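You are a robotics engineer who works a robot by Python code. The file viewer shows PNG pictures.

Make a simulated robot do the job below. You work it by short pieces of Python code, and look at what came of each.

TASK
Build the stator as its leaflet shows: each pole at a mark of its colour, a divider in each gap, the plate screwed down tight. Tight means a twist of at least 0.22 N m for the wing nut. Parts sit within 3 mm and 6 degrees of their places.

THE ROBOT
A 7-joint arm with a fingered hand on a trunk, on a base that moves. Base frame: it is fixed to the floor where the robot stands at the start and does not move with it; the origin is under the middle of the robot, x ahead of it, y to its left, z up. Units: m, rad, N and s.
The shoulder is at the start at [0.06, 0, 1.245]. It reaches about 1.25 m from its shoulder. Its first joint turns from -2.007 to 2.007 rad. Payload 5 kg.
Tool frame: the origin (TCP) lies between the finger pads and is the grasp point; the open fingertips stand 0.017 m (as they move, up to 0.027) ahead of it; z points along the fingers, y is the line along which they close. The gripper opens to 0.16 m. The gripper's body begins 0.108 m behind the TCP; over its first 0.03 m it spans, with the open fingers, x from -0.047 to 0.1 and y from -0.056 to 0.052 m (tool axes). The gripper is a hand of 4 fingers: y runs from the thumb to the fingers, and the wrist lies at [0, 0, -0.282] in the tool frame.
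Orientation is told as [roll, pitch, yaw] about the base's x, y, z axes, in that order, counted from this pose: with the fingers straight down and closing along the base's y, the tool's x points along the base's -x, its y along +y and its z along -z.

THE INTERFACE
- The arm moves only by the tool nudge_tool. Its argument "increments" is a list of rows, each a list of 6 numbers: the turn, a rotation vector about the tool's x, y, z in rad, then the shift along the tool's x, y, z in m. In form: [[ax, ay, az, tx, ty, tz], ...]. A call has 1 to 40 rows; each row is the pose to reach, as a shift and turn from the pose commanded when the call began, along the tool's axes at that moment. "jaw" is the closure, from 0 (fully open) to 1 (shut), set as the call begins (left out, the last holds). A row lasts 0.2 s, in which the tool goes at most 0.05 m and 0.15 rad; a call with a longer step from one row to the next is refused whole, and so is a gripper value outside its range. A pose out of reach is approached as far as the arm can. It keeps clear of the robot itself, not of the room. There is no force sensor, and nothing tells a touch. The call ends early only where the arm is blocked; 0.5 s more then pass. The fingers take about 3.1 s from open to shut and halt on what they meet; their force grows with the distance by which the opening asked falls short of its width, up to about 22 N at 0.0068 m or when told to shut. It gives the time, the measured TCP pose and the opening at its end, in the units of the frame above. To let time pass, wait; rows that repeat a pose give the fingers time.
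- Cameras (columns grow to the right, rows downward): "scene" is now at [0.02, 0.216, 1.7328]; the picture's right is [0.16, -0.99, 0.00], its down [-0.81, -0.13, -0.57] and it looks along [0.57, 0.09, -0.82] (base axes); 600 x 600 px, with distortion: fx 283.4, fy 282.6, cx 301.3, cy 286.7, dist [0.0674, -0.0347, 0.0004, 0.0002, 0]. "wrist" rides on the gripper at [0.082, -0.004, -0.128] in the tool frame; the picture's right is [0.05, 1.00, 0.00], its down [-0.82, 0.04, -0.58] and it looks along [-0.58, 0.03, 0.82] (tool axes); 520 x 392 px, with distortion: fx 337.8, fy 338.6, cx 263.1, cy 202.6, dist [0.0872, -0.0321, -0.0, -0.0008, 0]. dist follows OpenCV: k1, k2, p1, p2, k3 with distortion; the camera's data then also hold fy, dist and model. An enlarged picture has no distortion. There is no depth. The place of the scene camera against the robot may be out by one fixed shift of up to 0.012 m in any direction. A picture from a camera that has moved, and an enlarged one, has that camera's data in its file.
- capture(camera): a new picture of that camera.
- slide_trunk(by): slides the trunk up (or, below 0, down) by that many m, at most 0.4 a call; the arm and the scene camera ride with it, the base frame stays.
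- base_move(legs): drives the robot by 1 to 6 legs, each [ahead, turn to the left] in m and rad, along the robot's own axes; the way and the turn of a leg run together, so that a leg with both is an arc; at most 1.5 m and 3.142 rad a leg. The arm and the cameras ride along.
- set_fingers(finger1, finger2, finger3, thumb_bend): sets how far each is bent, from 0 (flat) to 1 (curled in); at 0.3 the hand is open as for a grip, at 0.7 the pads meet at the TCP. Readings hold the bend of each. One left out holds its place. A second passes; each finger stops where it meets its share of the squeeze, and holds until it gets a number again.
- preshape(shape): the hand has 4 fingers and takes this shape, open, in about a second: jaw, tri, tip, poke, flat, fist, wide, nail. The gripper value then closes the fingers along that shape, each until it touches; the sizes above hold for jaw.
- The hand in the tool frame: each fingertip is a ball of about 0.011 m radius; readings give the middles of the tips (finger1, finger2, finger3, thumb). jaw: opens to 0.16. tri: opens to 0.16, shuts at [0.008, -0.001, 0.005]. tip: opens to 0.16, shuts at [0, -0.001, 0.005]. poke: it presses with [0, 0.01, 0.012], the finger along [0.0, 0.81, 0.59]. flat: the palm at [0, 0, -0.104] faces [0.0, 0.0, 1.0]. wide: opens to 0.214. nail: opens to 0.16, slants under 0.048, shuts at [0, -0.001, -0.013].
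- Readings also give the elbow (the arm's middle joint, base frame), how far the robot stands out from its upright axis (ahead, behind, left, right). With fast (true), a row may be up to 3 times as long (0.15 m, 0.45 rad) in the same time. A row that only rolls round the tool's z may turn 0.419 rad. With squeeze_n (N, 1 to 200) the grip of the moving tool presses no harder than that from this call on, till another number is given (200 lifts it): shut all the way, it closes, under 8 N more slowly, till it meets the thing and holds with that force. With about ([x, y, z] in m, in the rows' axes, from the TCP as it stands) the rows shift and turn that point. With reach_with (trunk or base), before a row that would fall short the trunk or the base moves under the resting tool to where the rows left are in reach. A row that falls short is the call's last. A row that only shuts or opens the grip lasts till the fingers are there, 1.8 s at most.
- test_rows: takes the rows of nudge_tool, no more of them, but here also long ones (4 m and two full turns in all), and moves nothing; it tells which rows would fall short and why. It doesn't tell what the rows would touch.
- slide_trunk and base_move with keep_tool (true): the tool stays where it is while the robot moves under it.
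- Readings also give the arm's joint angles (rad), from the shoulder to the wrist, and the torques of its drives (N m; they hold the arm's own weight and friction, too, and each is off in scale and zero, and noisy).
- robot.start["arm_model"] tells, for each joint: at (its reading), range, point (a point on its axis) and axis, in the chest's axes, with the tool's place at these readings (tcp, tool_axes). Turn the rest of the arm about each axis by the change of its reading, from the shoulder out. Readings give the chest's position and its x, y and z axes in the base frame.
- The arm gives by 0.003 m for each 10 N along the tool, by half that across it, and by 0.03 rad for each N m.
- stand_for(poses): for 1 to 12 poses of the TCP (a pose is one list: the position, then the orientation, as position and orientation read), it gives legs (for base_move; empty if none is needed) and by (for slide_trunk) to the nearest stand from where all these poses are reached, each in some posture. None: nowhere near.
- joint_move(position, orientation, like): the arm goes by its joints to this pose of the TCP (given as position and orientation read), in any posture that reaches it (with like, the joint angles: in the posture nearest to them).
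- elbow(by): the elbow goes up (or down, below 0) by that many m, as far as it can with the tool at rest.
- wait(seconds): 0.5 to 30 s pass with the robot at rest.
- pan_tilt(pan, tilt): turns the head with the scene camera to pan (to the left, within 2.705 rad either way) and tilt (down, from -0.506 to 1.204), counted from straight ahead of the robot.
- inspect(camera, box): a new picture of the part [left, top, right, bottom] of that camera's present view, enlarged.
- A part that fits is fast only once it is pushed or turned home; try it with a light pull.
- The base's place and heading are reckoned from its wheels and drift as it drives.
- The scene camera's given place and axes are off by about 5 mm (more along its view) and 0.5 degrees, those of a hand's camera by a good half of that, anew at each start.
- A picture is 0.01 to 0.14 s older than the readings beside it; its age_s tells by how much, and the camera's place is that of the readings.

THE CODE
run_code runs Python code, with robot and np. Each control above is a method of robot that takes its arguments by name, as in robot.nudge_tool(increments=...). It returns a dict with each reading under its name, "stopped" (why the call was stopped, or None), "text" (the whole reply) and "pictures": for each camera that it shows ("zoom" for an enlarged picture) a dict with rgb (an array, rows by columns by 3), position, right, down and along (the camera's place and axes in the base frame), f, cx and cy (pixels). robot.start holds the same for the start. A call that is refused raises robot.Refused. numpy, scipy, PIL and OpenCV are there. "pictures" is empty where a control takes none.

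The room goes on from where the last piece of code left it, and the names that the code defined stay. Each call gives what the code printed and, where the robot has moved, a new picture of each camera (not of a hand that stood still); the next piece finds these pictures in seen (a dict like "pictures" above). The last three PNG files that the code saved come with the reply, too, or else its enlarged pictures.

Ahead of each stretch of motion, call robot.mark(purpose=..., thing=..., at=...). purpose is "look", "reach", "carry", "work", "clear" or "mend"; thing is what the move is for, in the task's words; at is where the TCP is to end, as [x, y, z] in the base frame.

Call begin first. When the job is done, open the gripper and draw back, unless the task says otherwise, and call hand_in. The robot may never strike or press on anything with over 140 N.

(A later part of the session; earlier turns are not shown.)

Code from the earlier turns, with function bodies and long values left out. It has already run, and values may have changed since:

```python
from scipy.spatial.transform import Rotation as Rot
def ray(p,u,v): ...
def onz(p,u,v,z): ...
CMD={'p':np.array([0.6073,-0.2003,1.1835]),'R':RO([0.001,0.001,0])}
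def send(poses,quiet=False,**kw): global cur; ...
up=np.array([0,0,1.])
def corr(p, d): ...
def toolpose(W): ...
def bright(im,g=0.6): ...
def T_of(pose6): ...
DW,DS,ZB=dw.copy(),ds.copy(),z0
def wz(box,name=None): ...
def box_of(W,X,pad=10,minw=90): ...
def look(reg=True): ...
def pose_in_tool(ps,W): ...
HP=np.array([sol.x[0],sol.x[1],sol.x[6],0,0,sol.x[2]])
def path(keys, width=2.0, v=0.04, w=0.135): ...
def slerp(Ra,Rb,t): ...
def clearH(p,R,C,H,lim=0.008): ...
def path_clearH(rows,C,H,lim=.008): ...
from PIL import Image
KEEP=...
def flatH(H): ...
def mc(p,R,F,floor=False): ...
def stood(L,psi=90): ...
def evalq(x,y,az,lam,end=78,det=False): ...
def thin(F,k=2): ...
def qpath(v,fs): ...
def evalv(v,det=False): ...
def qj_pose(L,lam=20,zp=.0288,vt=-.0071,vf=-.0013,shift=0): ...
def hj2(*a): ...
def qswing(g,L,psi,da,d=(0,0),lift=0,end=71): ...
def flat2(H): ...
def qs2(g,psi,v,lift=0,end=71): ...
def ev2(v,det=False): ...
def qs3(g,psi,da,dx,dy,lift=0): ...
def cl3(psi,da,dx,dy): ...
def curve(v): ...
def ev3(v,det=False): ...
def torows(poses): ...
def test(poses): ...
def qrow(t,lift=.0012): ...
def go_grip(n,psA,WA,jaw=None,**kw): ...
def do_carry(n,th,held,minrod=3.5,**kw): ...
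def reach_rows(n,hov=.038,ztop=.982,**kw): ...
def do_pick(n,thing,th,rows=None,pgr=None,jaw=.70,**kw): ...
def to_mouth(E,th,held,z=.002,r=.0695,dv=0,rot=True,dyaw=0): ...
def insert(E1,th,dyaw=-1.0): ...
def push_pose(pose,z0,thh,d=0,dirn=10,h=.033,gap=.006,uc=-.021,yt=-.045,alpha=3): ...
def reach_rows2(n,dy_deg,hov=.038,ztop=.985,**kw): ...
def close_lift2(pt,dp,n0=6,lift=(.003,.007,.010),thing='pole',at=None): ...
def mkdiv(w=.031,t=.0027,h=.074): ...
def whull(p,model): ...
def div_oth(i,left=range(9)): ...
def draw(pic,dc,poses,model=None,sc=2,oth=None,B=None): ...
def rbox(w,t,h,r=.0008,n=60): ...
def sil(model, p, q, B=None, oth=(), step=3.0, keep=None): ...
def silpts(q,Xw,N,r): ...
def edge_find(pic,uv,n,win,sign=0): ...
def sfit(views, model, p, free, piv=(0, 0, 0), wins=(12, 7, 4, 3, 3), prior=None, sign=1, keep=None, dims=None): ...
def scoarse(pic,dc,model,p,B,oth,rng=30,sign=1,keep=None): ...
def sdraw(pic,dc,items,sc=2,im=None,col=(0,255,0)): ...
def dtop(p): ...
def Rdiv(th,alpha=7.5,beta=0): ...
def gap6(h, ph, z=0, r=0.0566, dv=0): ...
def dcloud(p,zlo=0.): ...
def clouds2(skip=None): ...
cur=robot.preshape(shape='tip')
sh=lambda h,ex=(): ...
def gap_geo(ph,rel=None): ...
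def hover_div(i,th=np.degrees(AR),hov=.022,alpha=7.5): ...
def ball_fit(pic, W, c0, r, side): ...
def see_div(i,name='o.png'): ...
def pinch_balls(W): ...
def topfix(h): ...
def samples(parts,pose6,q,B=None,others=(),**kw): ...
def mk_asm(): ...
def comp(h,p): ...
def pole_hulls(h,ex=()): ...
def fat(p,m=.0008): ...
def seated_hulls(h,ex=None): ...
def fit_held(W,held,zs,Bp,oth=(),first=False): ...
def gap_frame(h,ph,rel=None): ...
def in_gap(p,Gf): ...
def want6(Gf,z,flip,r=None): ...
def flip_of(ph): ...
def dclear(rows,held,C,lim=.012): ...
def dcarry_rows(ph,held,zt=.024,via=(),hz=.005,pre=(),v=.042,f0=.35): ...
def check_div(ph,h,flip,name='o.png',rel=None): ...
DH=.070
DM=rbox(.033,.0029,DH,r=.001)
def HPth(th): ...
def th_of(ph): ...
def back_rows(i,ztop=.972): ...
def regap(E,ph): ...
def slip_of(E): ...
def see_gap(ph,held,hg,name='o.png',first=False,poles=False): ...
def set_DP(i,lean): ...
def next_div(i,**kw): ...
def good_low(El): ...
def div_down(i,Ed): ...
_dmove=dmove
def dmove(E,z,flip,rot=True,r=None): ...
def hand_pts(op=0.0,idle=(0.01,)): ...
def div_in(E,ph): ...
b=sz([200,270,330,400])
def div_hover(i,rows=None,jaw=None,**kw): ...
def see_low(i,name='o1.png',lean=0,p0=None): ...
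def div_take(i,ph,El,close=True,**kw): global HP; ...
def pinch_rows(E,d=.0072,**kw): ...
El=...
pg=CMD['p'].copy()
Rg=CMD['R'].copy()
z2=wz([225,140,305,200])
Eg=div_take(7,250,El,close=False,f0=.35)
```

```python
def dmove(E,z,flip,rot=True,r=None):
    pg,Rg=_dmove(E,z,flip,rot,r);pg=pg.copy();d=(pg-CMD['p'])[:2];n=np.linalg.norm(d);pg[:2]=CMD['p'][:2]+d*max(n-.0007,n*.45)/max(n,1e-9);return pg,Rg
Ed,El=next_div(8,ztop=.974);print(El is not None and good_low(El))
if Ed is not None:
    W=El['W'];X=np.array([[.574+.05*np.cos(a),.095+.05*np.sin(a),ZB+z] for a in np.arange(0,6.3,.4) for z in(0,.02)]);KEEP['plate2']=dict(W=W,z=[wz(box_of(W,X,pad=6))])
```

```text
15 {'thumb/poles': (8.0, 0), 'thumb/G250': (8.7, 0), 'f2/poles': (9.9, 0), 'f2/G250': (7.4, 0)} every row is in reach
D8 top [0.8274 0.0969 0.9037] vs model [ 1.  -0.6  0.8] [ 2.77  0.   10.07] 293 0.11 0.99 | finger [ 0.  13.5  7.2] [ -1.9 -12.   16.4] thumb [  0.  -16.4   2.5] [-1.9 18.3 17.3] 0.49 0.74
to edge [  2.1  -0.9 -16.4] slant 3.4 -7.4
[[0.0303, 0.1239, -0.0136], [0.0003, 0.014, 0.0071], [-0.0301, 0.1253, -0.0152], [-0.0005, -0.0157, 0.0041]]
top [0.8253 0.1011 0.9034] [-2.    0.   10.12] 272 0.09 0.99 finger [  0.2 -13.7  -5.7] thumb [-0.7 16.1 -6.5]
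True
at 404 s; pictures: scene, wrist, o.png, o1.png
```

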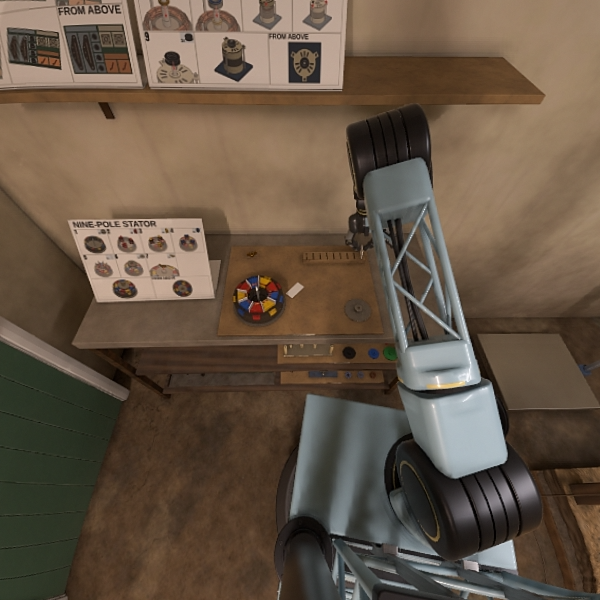

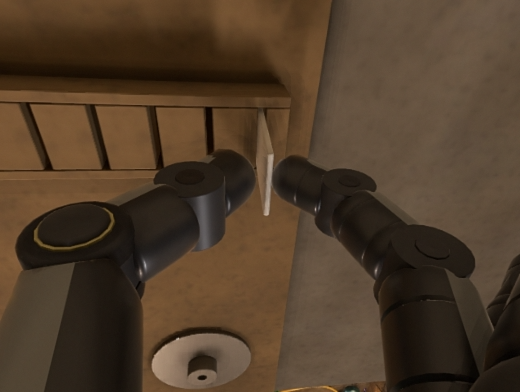

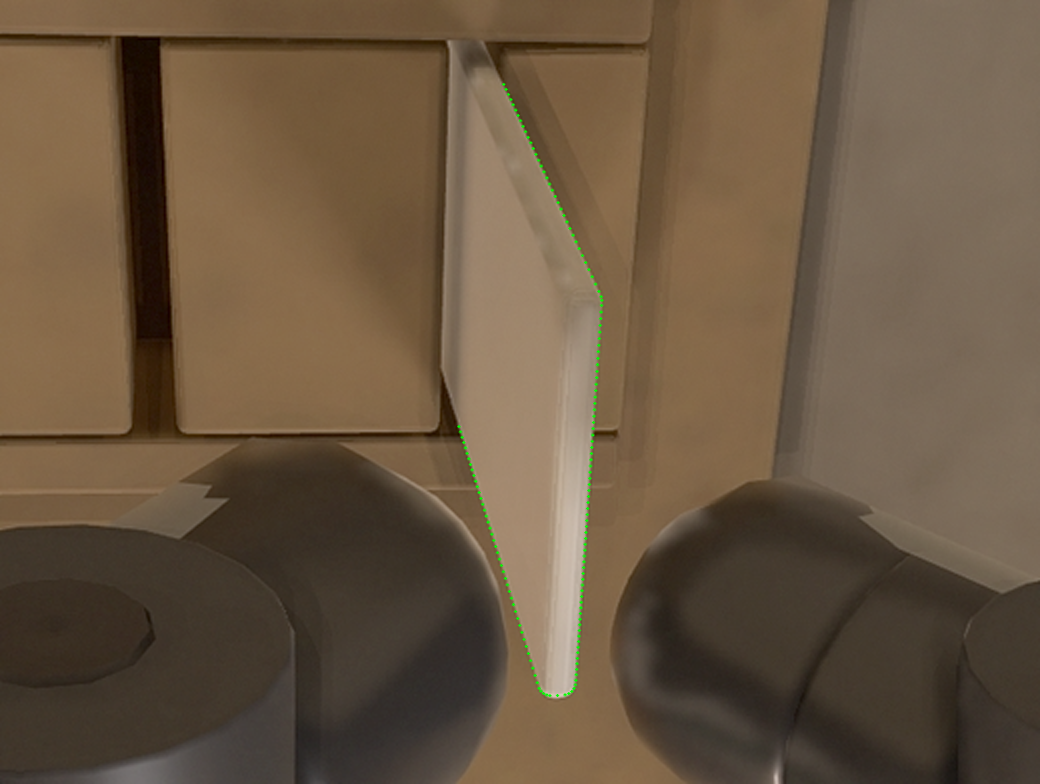

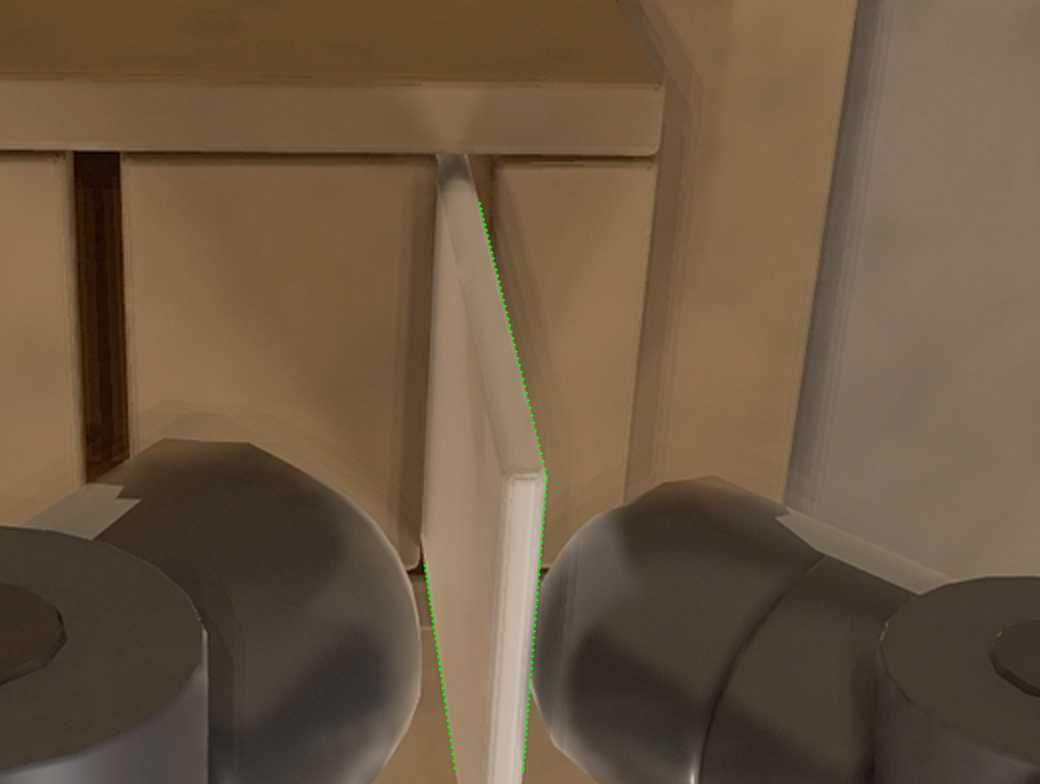

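```python
pg=CMD['p'].copy();Rg=CMD['R'].copy();send([(pg,Rg)]*2,jaw=.993,quiet=True);t_=np.array(cur['fingertips']);print(cur['time_s'],t_.tolist(),cur['opening'])
if t_[1,1]-t_[3,1]<.0242: Eg=div_take(8,330,El,close=False,f0=.35,hz=.006)
```

```text
405.6 [[0.0294, 0.1155, -0.0076], [0.0001, 0.0092, 0.0058], [-0.0304, 0.1156, -0.0066], [0.0004, -0.0115, 0.0041]] 0.0002
relief 1.4
18 {'poles': (np.float64(5.0), 17)} {} every row is in reach
409.6 [[0.0299, 0.0998, 0.0021], [0.0001, 0.0092, 0.0058], [-0.0293, 0.0995, 0.0019], [0.0004, -0.0115, 0.0041]]
housing [0.5434 0.4583 0.8898] 29.73 287 0.2  gap [4.5 5.4 4.8 4.1 1.8] r in 39.4
 divider (267, 0.11, 0.99) outer [74.7 -0.5  6.6] inner [41.7 -0.4  6.3] top [57.7 -1.1 76.5] | as held: outer [73.6 -1.   6.3] inner [40.6 -1.   6.3]
at 410 s; pictures: scene, wrist, o.png
```

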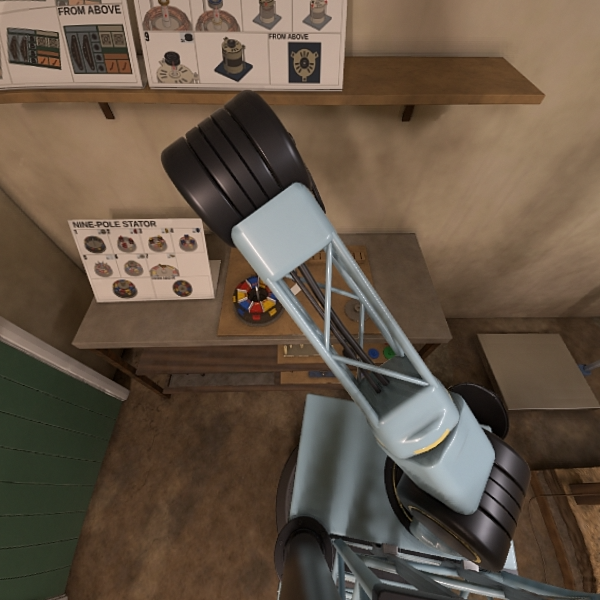

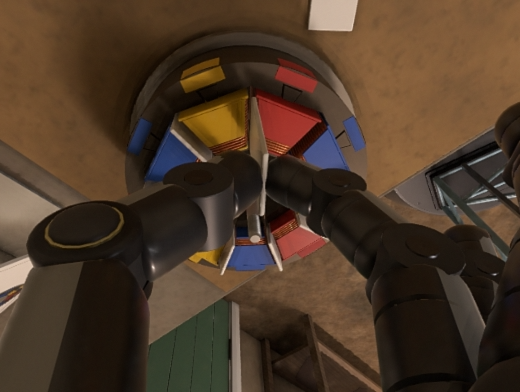

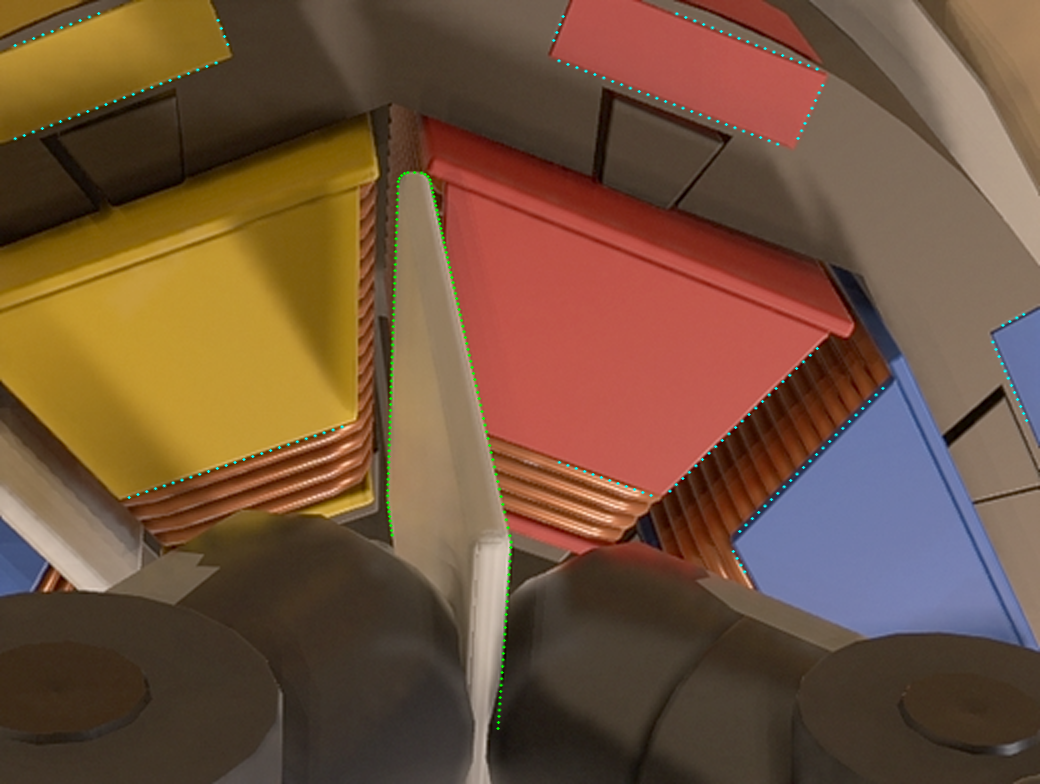

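```python
E3,ok=div_in(Eg,330)
```

```text
move mm [ -0.7   1.  -14.5] [0. 0. 0.]
housing [0.5441 0.4593 0.8906] 29.77 271 0.12  gap [4.5 5.4 4.8 4.1 1.8] r in 39.4
 divider  outer [73.9 -0.9 -8.6] inner [40.9 -0.8 -8.8] top [56.9 -1.5 61.3] | as held: outer [73.9 -0.9 -8.6] inner [40.9 -0.8 -8.8]
 slip of top corners mm [[0.0, -0.1], [0.0, 0.0]] 134 0.08 0.98
 thumb at 63.2 to -47
move mm [  0.2   0.8 -38.3] [0. 0. 0.]
housing [0.543  0.458  0.8919] 29.64 229 0.12  gap [4.5 5.4 4.8 4.1 1.8] r in 39.4
 divider  outer [ 74.6   0.6 -46.8] inner [ 41.6   0.7 -47. ] top [57.5 -0.1 23.1] | as held: outer [ 74.6   0.6 -46.8] inner [ 41.6   0.7 -47. ]
 slip of top corners mm [[-0.0, -0.2], [0.0, 0.0]] 141 0.07 1.0
[[0.0302, 0.1226, -0.0124], [0.0001, 0.0145, 0.0066], [-0.0301, 0.1207, -0.012], [0.0002, -0.0148, 0.0039]]
seated divider 330 top (r,v,z over poles) [57.2  0.2 10.2] rot [ 0.3 -0.   0.5] 56 0.15 1.0 [ 1.33  0.22  1.96 15.32  2.38]
at 413 s; pictures: scene, wrist, o1.png, o2.png, o.png
```

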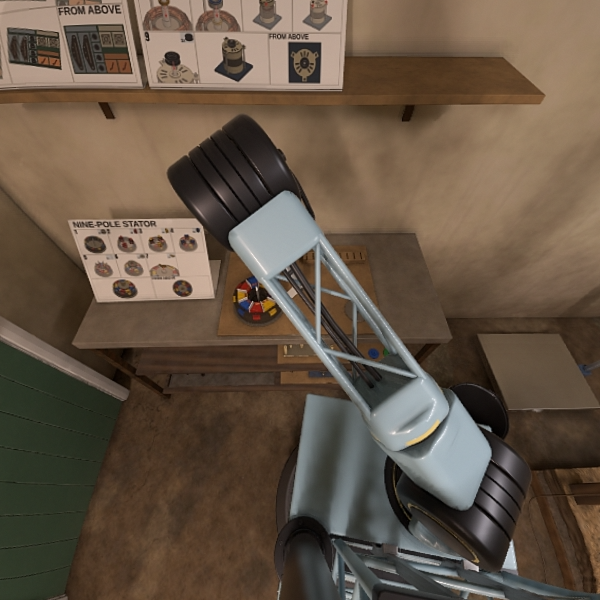

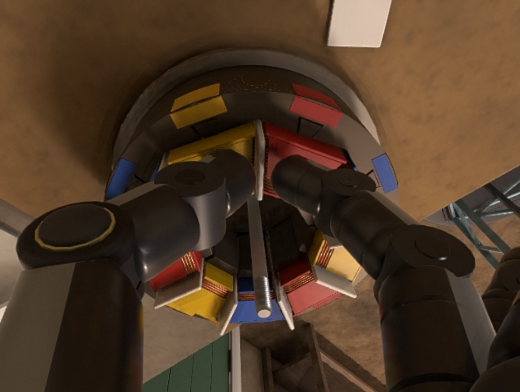

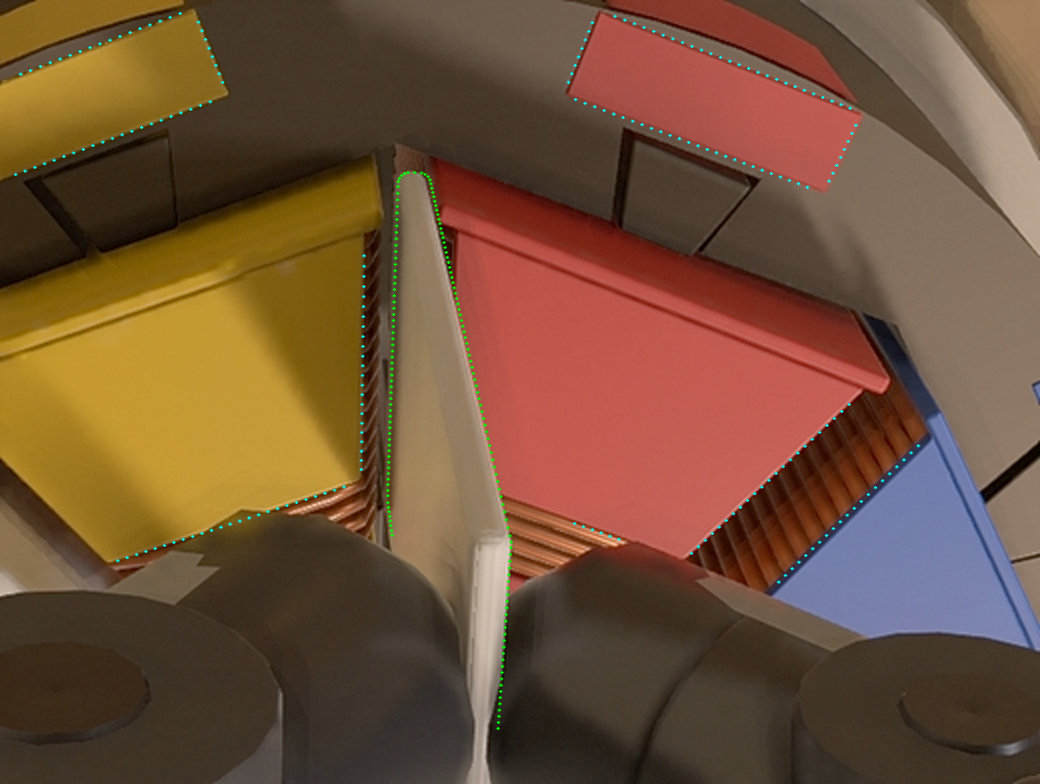

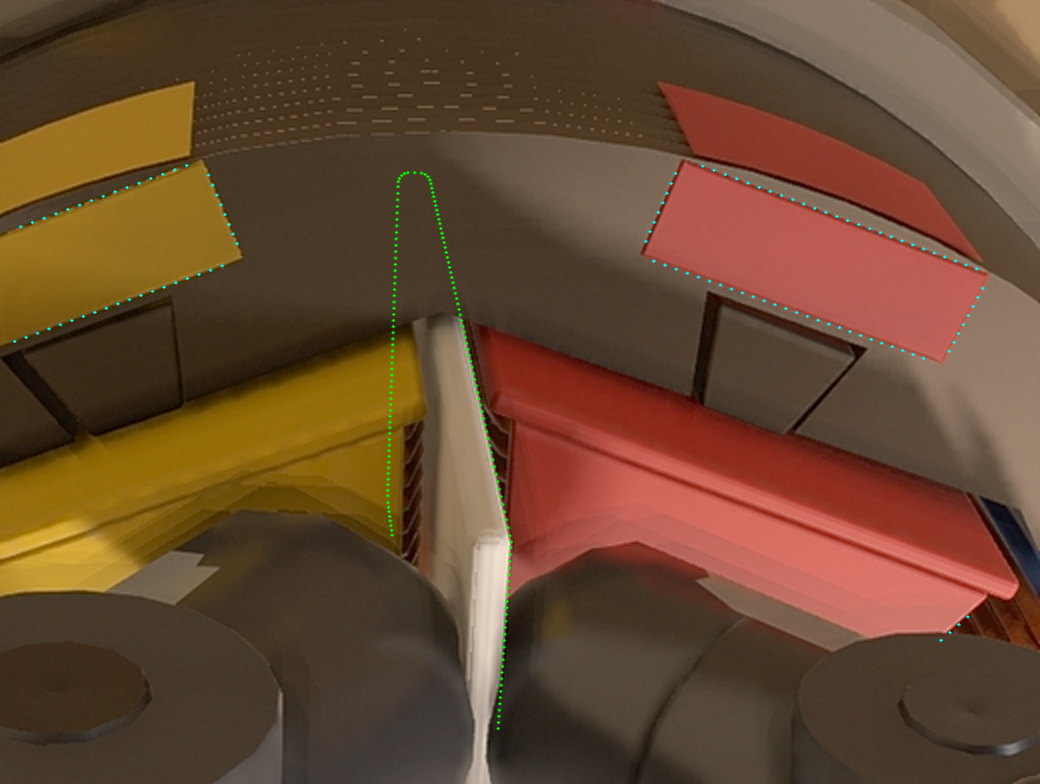

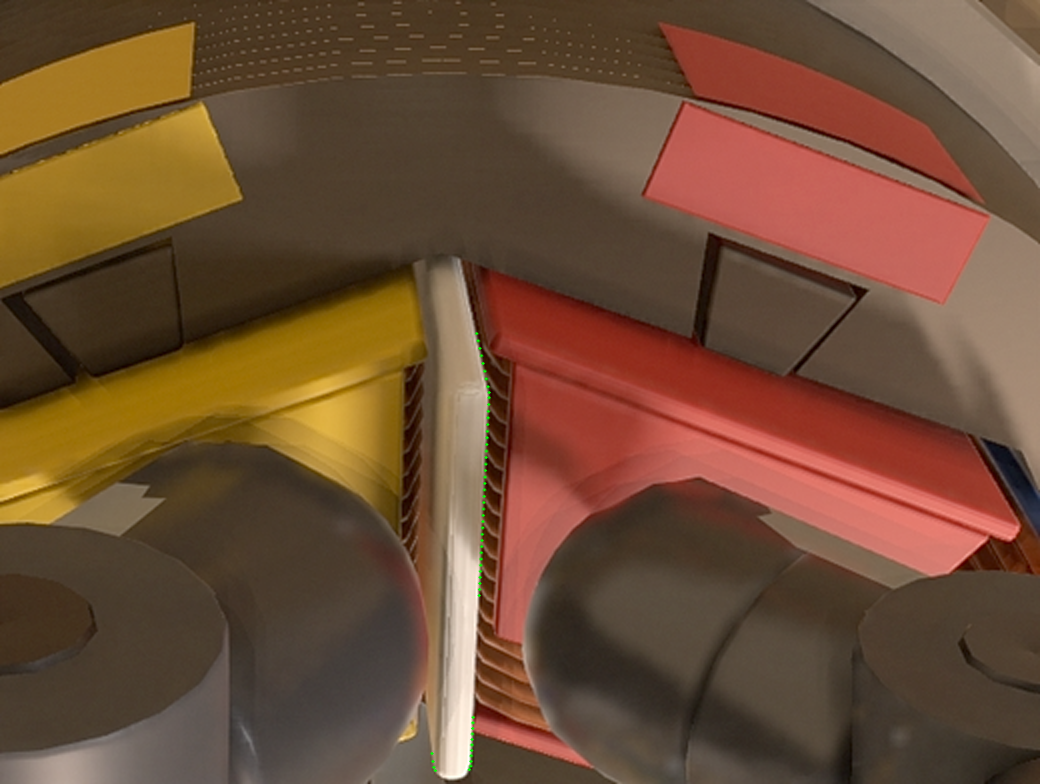

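```python
def flat6(c,th):
    # lying divider: its 'top' end points to th (deg); body x is the width, y the thickness (up), z the length
    u=np.array([np.cos(np.radians(th)),np.sin(np.radians(th)),0]);R=np.c_[np.cross(up,u),up,u];return np.r_[np.r_[c[:2],ZB+.00145]-u*DH/2,Rot.from_matrix(R).as_rotvec()]
def flat_info(p): R,t=T_of(p);c=t+R@[0,0,DH/2];return c,np.degrees(np.arctan2(R[1,2],R[0,2]))
z=KEEP['fallen']['z'][0];q=corr(z,DS);cs=np.array([np.ravel(onz(q,u/2,v/2,ZB+.002)) for u,v in[(656,408),(779,497),(541,724),(417,627)]]);c=cs.mean(0);a=cs[:2].mean(0)-cs[2:].mean(0);th=np.degrees(np.arctan2(a[1],a[0]));print(c,th,np.linalg.norm(a))
FD=flat6(c,th);p,info=sfit([(z,DS,None,())],DM,FD,(0,2,4),piv=(0,0,DH/2),wins=(6,4,3));print('scene',flat_info(p),info);FD=p
z=KEEP['fallenW']['z'][0];g=scoarse(z,DW,DM,FD,None,(),rng=30);p,info=sfit([(z,DW,None,())],DM,g,(0,1,2,4),piv=(0,0,DH/2),wins=(10,6,4,3));print('wrist',flat_info(p),info)
c,thF=flat_info(FD);uF=np.array([np.cos(np.radians(thF)),np.sin(np.radians(thF)),0])
Rp=Rdiv(thF,0);pp=np.r_[(c+uF*.020)[:2],ZB]
def Rlevel(az,pitch=90): return Rdiv(az,0)@Rot.from_rotvec([0,np.radians(pitch),0]).as_matrix()
print(np.round(Rlevel(20),2))
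Gf=gap_frame(HP,290);pe=Gf['t']+Gf['R']@np.array([.057,0,.0118+.060])
seq=[(CMD['p']+up*.04,CMD['R']),(pp+up*.08,Rp),(pp,Rp),(pp+up*.10,Rp),(np.r_[.62,.34,.97],Rlevel(-15,30)),(np.r_[.59,.36,.985],Rlevel(5,60)),(pe+up*.02,Rlevel(20)),(pe-up*.028,Rlevel(20))]
print(test(seq))
```

```text
[0.6231 0.339  0.8353] -31.846319088440275 0.0700362711234988
scene (array([0.6234, 0.3393, 0.8348]), np.float64(-31.976344005361344)) {'n': 122, 'med': 0.18, 'inl': 1.0, 'x': array([ 0.39,  0.13, -2.27]), 'sd': array([0.06, 0.06, 2.62])}
wrist (array([0.6228, 0.3408, 0.8369]), np.float64(-32.144144033028496)) {'n': 277, 'med': 0.1, 'inl': 0.98, 'x': array([ 0.94,  2.08, -1.52, -2.93]), 'sd': array([0.06, 0.21, 0.15, 0.76])}
[[ 0.    0.34  0.94]
 [ 0.   -0.94  0.34]
 [ 1.    0.   -0.  ]]
every row is in reach
at 413 s; pictures: scene, wrist
```

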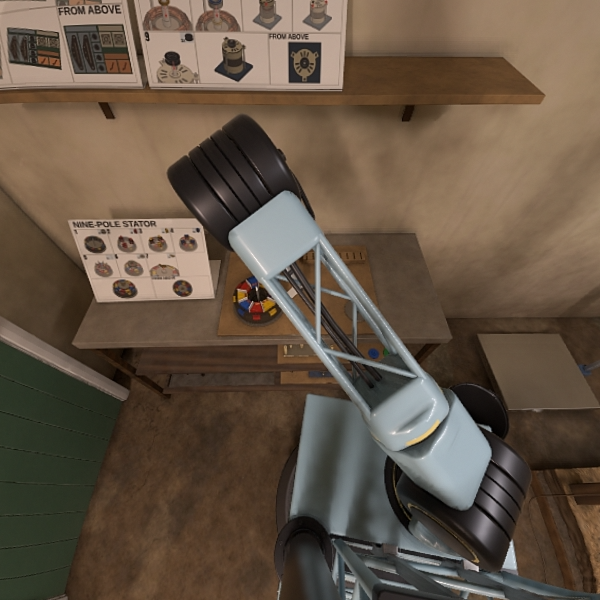

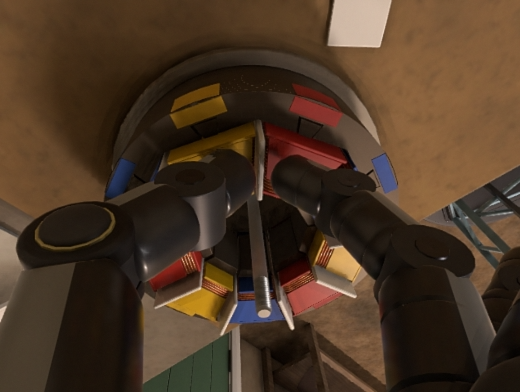

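```python
p0_=CMD['p'].copy();R0_=CMD['R'].copy();ph_=pp+up*.075
rows=path([(p0_+up*.016,R0_,.02),(np.r_[p0_[:2]+(pp-p0_)[:2]*.3,.952],slerp(R0_,Rp,.3),.035),(np.r_[p0_[:2]+(pp-p0_)[:2]*.8,.945],Rp,.04),(ph_,Rp,.03)],width=2)
print(len(rows),path_clearH(rows,clouds2(),hand_pts(.008),.012),clearH(ph_,Rp,clouds2(),hand_pts(.16),.03),test(rows))
robot.mark(purpose='mend',thing='divider',at=[float(v) for v in pp]);send(rows,quiet=True)
cur=robot.preshape(shape='nail');print(cur['fingertips'],cur['stopped'])
pl=pp+up*.022;rows=path([(pl,Rp,.005)],width=2);print(len(rows));send(rows,jaw=1-.044/.16);print(cur['fingertips'],cur['bend'])
W,B=look();zA=wz([130,90,400,294]);Image.fromarray(zA['rgb']).resize((1560,1176),Image.LANCZOS).save('a.png')
```

```text
7 {'thumb/poles': (7.7, 0), 'thumb/G330': (9.0, 0), 'f2/poles': (9.6, 0), 'f2/G330': (6.7, 0)} {} every row is in reach
[[0.0303, 0.123, -0.0129], [-0.0001, 0.0891, 0.0067], [-0.0299, 0.125, -0.0157], [-0.0001, -0.0879, 0.0059]] None
13
t 419.4 stop None pos [0.6383, 0.3292, 0.8555] ori [  0.11   0.06 148.05] open 0.0462 
 meas-cmd mm [-2.1  0.5  0.2] rot deg [-0.13  0.01  0.03] 
 tips [0.0, 0.0311, -0.0123] [0.0003, -0.0363, -0.0133] q [-0.799, 0.932, -0.38, 1.773, 0.6, 0.555, 2.166] tau [0.5, -41.58, -4.87, -8.17, -0.22, -0.02, -0.01] elbow [0.3672, 0.2904, 1.5102] chest z 1.2452
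[[0.0301, 0.1211, -0.0109], [0.0, 0.0311, -0.0123], [-0.0298, 0.1218, -0.0132], [0.0003, -0.0363, -0.0133]] [0.04, 0.64, 0.03, 0.47]
at 419 s; pictures: scene, wrist, a.png
```

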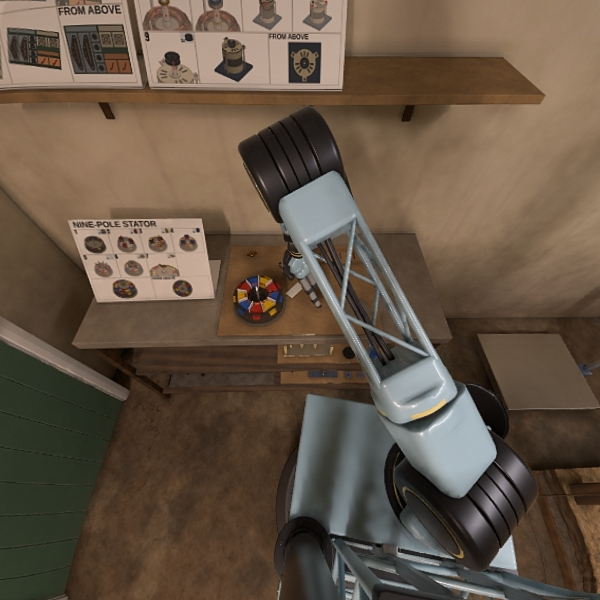

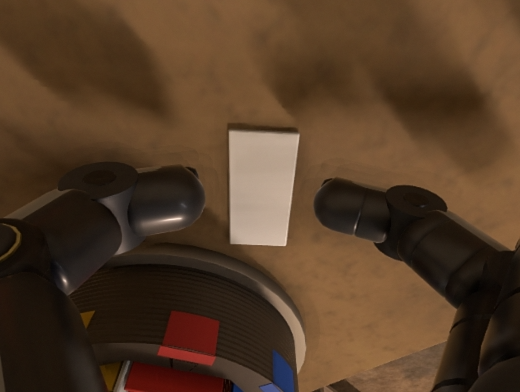

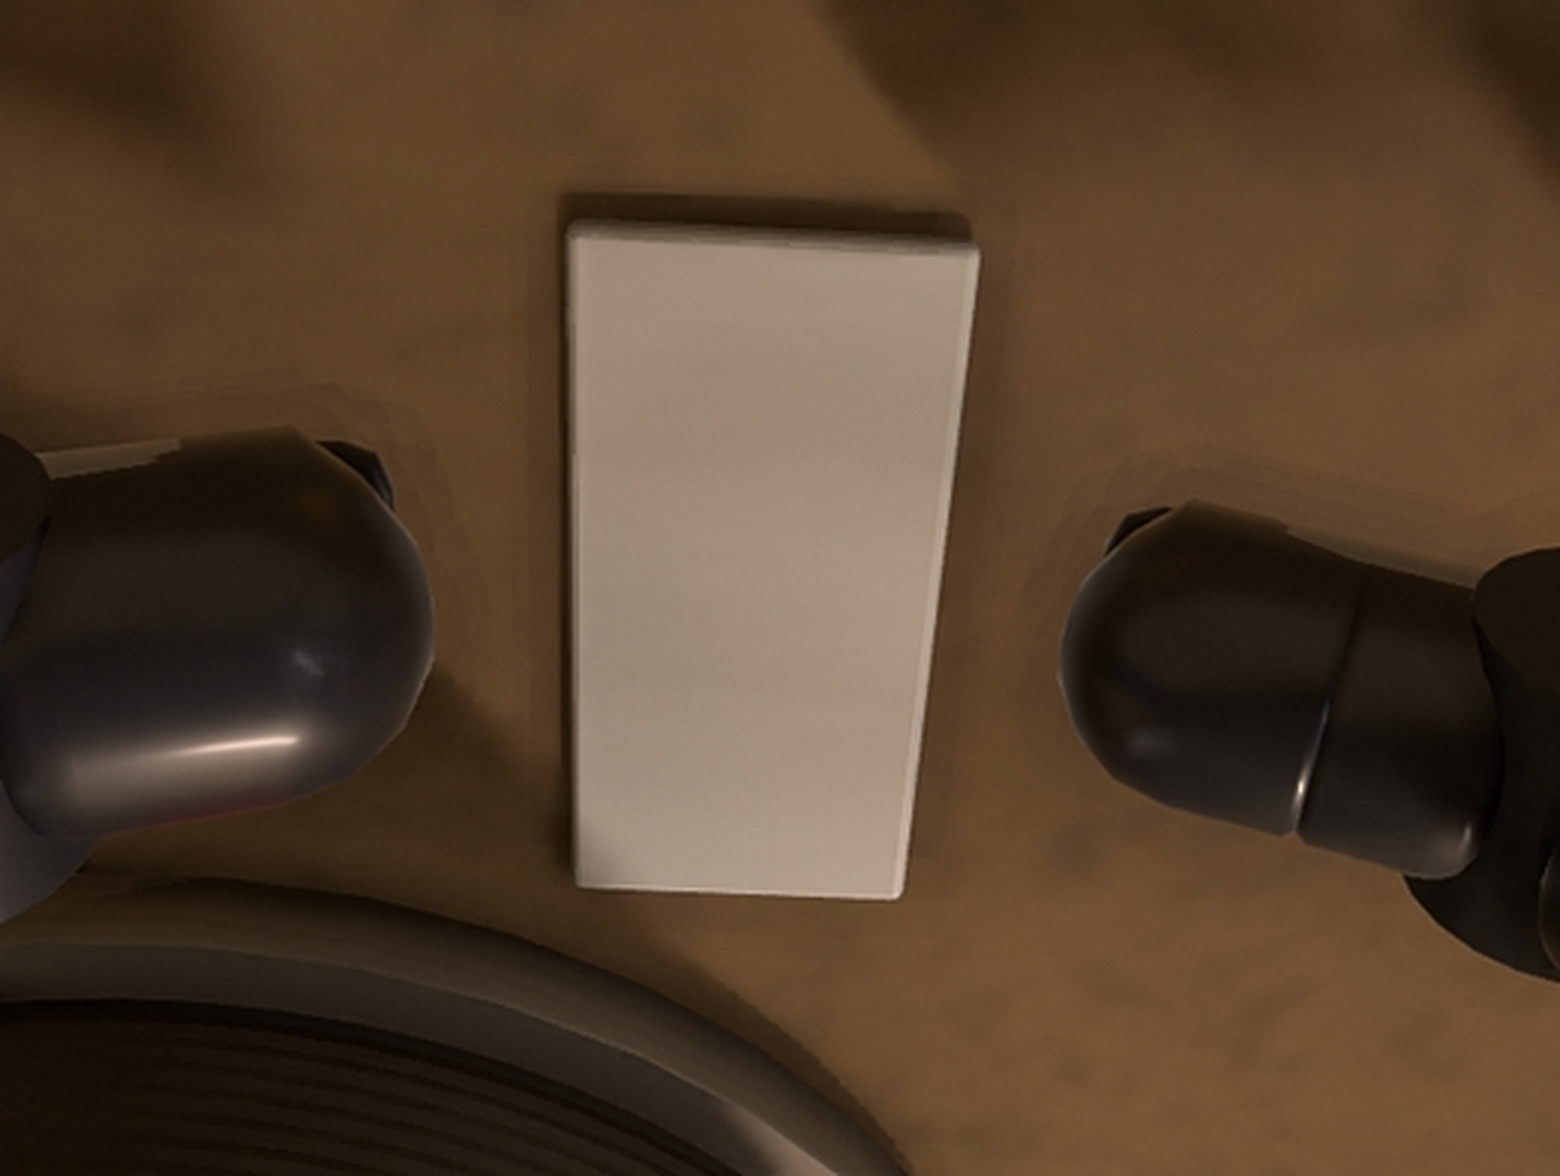

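```python
z1=wz([195,112,335,255]);g=scoarse(z1,DW,DM,FD,None,(),rng=24);p,info=sfit([(z1,DW,None,()),(zA,DW,None,())],DM,g,(0,1,2,4),piv=(0,0,DH/2),wins=(10,6,4,3));print(flat_info(p),info)
pF=p;R,t=T_of(pose_in_tool(p,W));print('ends in tool',np.round((t+R@[0,0,DH])*1000,1),np.round(t*1000,1),'board z in tool',round((t+R@[0,-.00145,.055])[2]*1000,1))
p_,R_=toolpose(W);q=corr(zA,DW)
for u,v in[(378,452),(330,442),(1128,513),(1105,552),(393,500)]:
    d=R_.T@np.ravel(ray(q,u/3,v/3));o=R_.T@(q['position']-p_);print((u,v),[np.round((o+d*(x-o[0])/d[0])*1000,1).tolist() for x in(.002,.004,.006,.008)])
a=wz([165,150,225,195]);b=wz([295,160,355,205]);Image.fromarray(np.hstack([bright(a['rgb'],.55),bright(b['rgb'],.55)])).resize((1872,706),Image.LANCZOS).save('a.png')
```

```text
(array([0.6258, 0.339 , 0.8361]), np.float64(-31.963431246388005)) {'n': 468, 'med': 0.19, 'inl': 1.0, 'x': array([0.22, 1.86, 1.49, 0.23]), 'sd': array([0.01, 0.08, 0.05, 0.67])}
ends in tool [18.5 -1.7 18.3] [-51.5  -1.9  18.4] board z in tool 19.8
Traceback (most recent call last):
  File "code262", line 5, in <module>
    d=R_.T@np.ravel(ray(q,u/3,v/3));o=R_.T@(q['position']-p_);print((u,v),[np.round((o+d*(x-o[0])/d[0])*1000,1).tolist() for x in(.002,.004,.006,.008)])
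      ~~~~^~~~~~~~~~~~~~~~~~~~~~~~~
ValueError: matmul: Input operand 1 has a mismatch in its core dimension 0, with gufunc signature (n?,k),(k,m?)->(n?,m?) (size 6 is different from 3)
at 419 s; pictures: 1196_zoom.png
```

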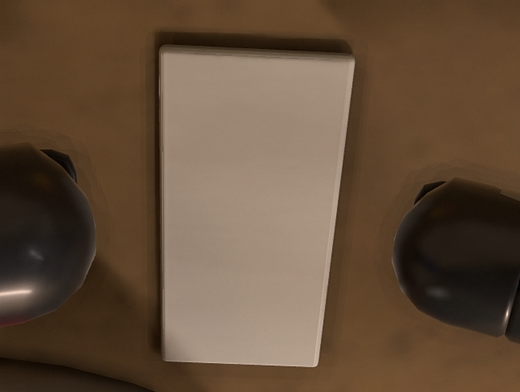

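```python
for u,v in[(378,452),(330,442),(1128,513),(1105,552),(393,500)]:
    d=R_.T@np.ravel(ray(q,u/3,v/3)[1]);o=R_.T@(q['position']-p_);print((u,v),[np.round((o+d*(x-o[0])/d[0])*1000,1).tolist() for x in(.002,.004,.006,.008)])
a=wz([165,150,225,195]);b=wz([295,160,355,205]);Image.fromarray(np.hstack([bright(a['rgb'],.55),bright(b['rgb'],.55)])).resize((1872,706),Image.LANCZOS).save('a.png')
```

```text
(378, 452) [[2.0, -32.6, 9.2], [4.0, -31.9, 5.8], [6.0, -31.2, 2.3], [8.0, -30.5, -1.1]]
(330, 442) [[2.0, -36.6, 10.5], [4.0, -35.8, 7.0], [6.0, -35.0, 3.5], [8.0, -34.2, 0.0]]
(1128, 513) [[2.0, 27.2, 4.7], [4.0, 26.3, 1.4], [6.0, 25.5, -2.0], [8.0, 24.7, -5.3]]
(1105, 552) [[2.0, 24.5, -1.2], [4.0, 23.8, -4.4], [6.0, 23.0, -7.6], [8.0, 22.3, -10.8]]
(393, 500) [[2.0, -30.2, 2.0], [4.0, -29.6, -1.3], [6.0, -29.0, -4.6], [8.0, -28.3, -7.8]]
at 419 s; pictures: a.png
```

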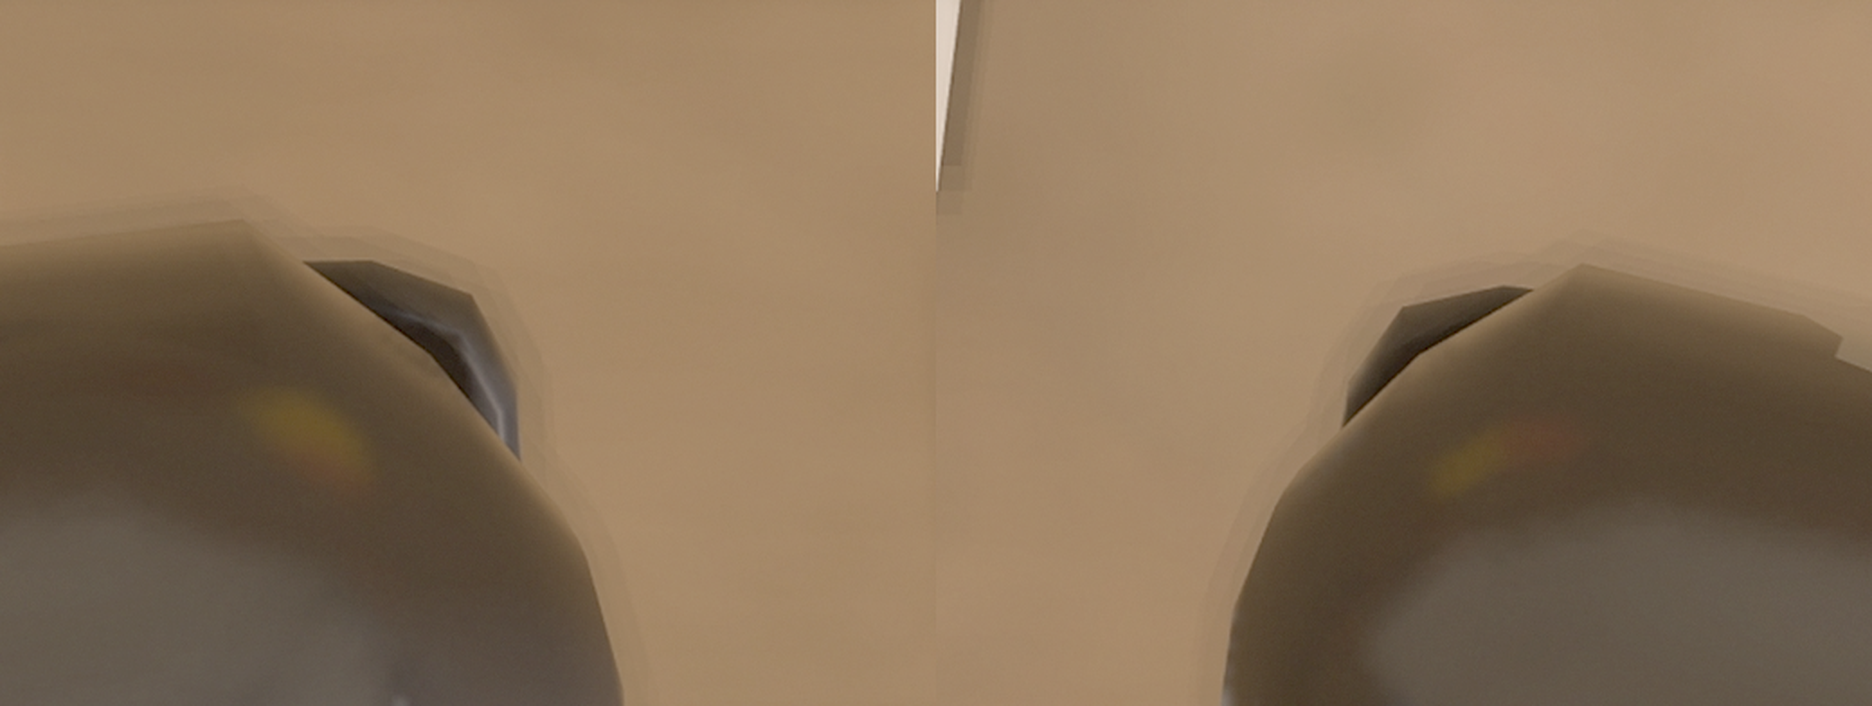

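```python
p0_=CMD['p'].copy();Rg=CMD['R'].copy();pg=p0_+Rg@np.array([.0040,.0005,0])-up*.0218
send([(p0_+(pg-p0_)*[.8,.8,.4],Rg),(p0_+(pg-p0_)*[1,1,.72],Rg),(p0_+(pg-p0_)*[1,1,.9],Rg),(pg,Rg)]);print(cur['fingertips'])
def see_flat(g,name='a.png',free=(0,1,2,4)):
    W,B=look();p_,R_=toolpose(W);t=np.array(cur['fingertips']);Bn=[]
    for c,r,d in((t[1],.0125,np.array([0,.026,-.01])),(t[3],.0145,np.array([0,-.026,-.008]))):
        Bn+=[[*(p_+R_@(c*[0,1,1]+d*s_)),r+.002*s_] for s_ in np.linspace(0,1,6)]+[[*(p_+R_@(c*[0,1,1]+[0,-np.sign(c[1])*.004,.011])),.007]]
    Bn=np.array(Bn);R,t=T_of(g);X=np.array([[x,0,z] for x in(-.02,.02) for z in(0,DH)])@R.T+t;z1=wz(box_of(W,X,pad=12))
    g=scoarse(z1,DW,DM,g,Bn,(),rng=24);p,info=sfit([(z1,DW,Bn,())],DM,g,free,piv=(0,0,DH-.014),wins=(12,8,5,3,3))
    hd=pose_in_tool(p,W);R,t=T_of(hd);print('ends in tool',np.round((t+R@[0,0,DH])*1000,1),np.round(t*1000,1),'roll',round(np.degrees(np.arcsin(R[2,0])),1),'world z ends',np.round([dtop(p)[2]-ZB,p[2]-ZB],4),info['n'],info['med'],info['inl'],info['sd'])
    Image.fromarray(sdraw(z1,DW,[(DM,p,Bn,())])).save(name);return dict(W=W,p=p,held=hd,B=Bn)
Ef=see_flat(pF)
```

```text
t 420.7 stop None pos [0.6419, 0.3242, 0.8329] ori [  0.23   0.11 147.99] open 0.0464 
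 meas-cmd mm [-1.6 -1.9 -0.6] rot deg [-0.26  0.02 -0.03] 
 tips [0.0, 0.0311, -0.0123] [0.0, -0.0358, -0.0142] q [-0.784, 0.97, -0.365, 1.754, 0.611, 0.536, 2.155] tau [-0.31, -39.95, -4.97, -8.09, -0.2, 0.0, 0.04] elbow [0.3814, 0.2958, 1.4922] chest z 1.2452
[[0.0297, 0.117, -0.0073], [0.0, 0.0311, -0.0123], [-0.0302, 0.122, -0.0111], [0.0, -0.0358, -0.0142]]
ends in tool [14.4 -1.7 -3.2] [-55.6  -1.9  -3.3] roll -0.3 world z ends [0.0014 0.0014] 317 0.16 1.0 [0.02 0.07 0.05 0.64]
at 421 s; pictures: scene, wrist, a.png
```

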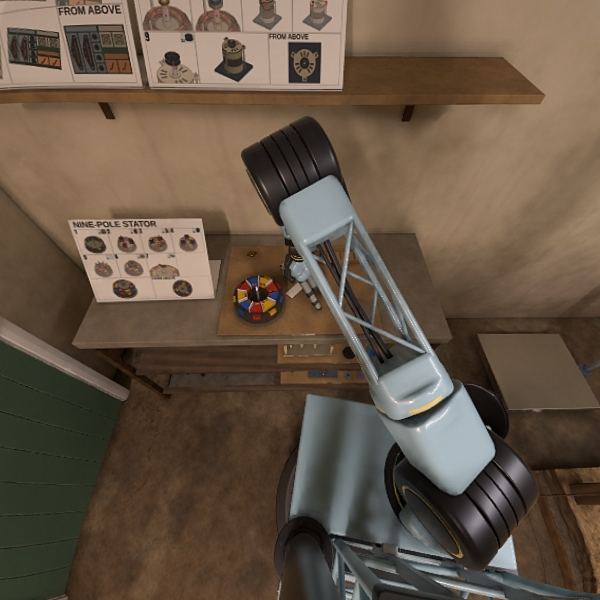

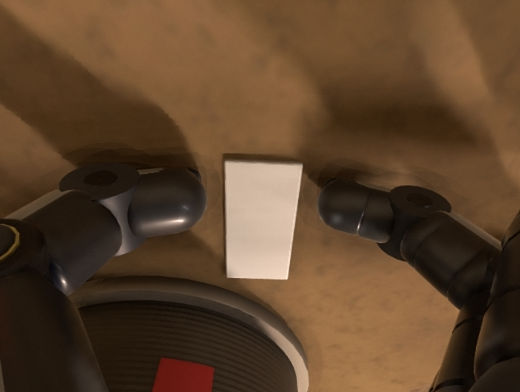

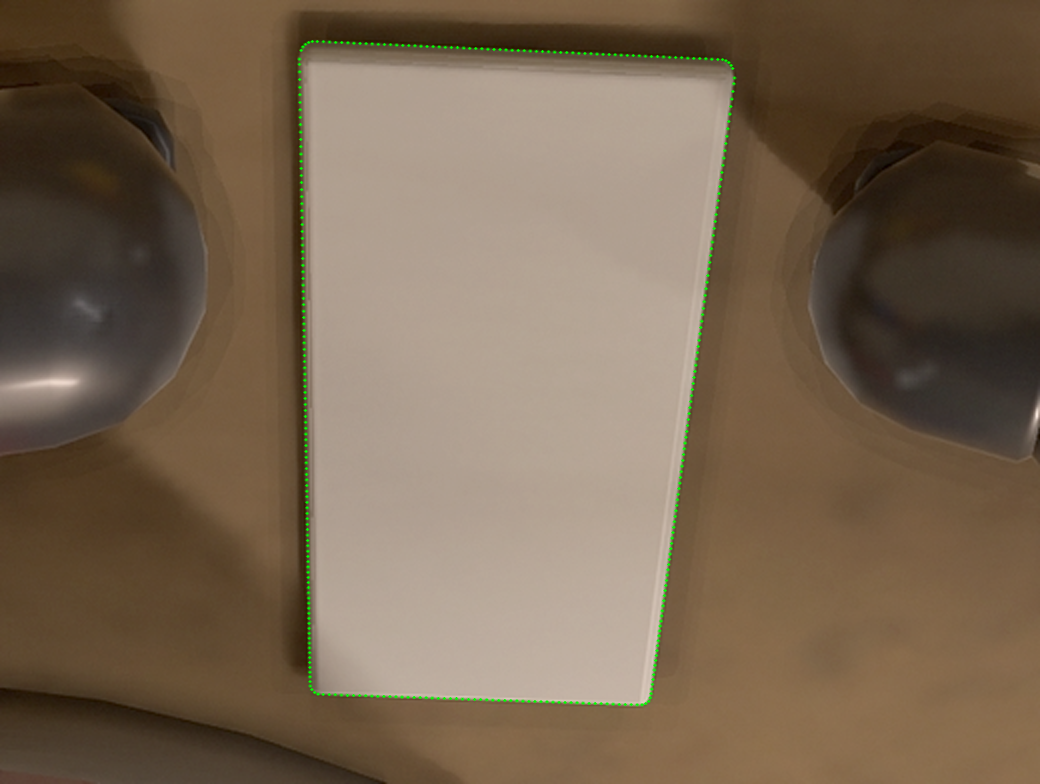

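```python
pg=CMD['p'].copy();Rg=CMD['R'].copy();send([(pg,Rg)]*3,jaw=1.0,squeeze_n=5);print(cur['fingertips'],cur['bend'])
Ef=see_flat(Ef['p'],free=(0,1,2,3,4,5))
```

```text
t 422.9 stop None pos [0.6416, 0.3252, 0.8347] ori [  1.03  -0.06 147.99] open 0.022 
 meas-cmd mm [-1.9 -0.9  1.2] rot deg [-0.84  0.59 -0.03] 
 tips [0.0005, 0.0195, -0.0113] [-0.0008, -0.0267, -0.0136] q [-0.792, 0.972, -0.377, 1.749, 0.602, 0.553, 2.168] tau [-1.21, -39.88, -3.61, -8.99, 0.49, -0.53, 0.14] elbow [0.3749, 0.2999, 1.4946] chest z 1.2452
[[0.0303, 0.1112, -0.0037], [0.0005, 0.0195, -0.0113], [-0.0304, 0.1111, -0.0041], [-0.0008, -0.0267, -0.0136]] [0.14, 0.7, 0.11, 0.53]
ends in tool [14.6 -3.6 -3.8] [-55.4  -3.7  -4. ] roll -0.3 world z ends [0.0048 0.0049] 258 0.05 1.0 [0.03 0.16 0.09 1.57 0.78 3.02]
at 423 s; pictures: scene, wrist, a.png
```

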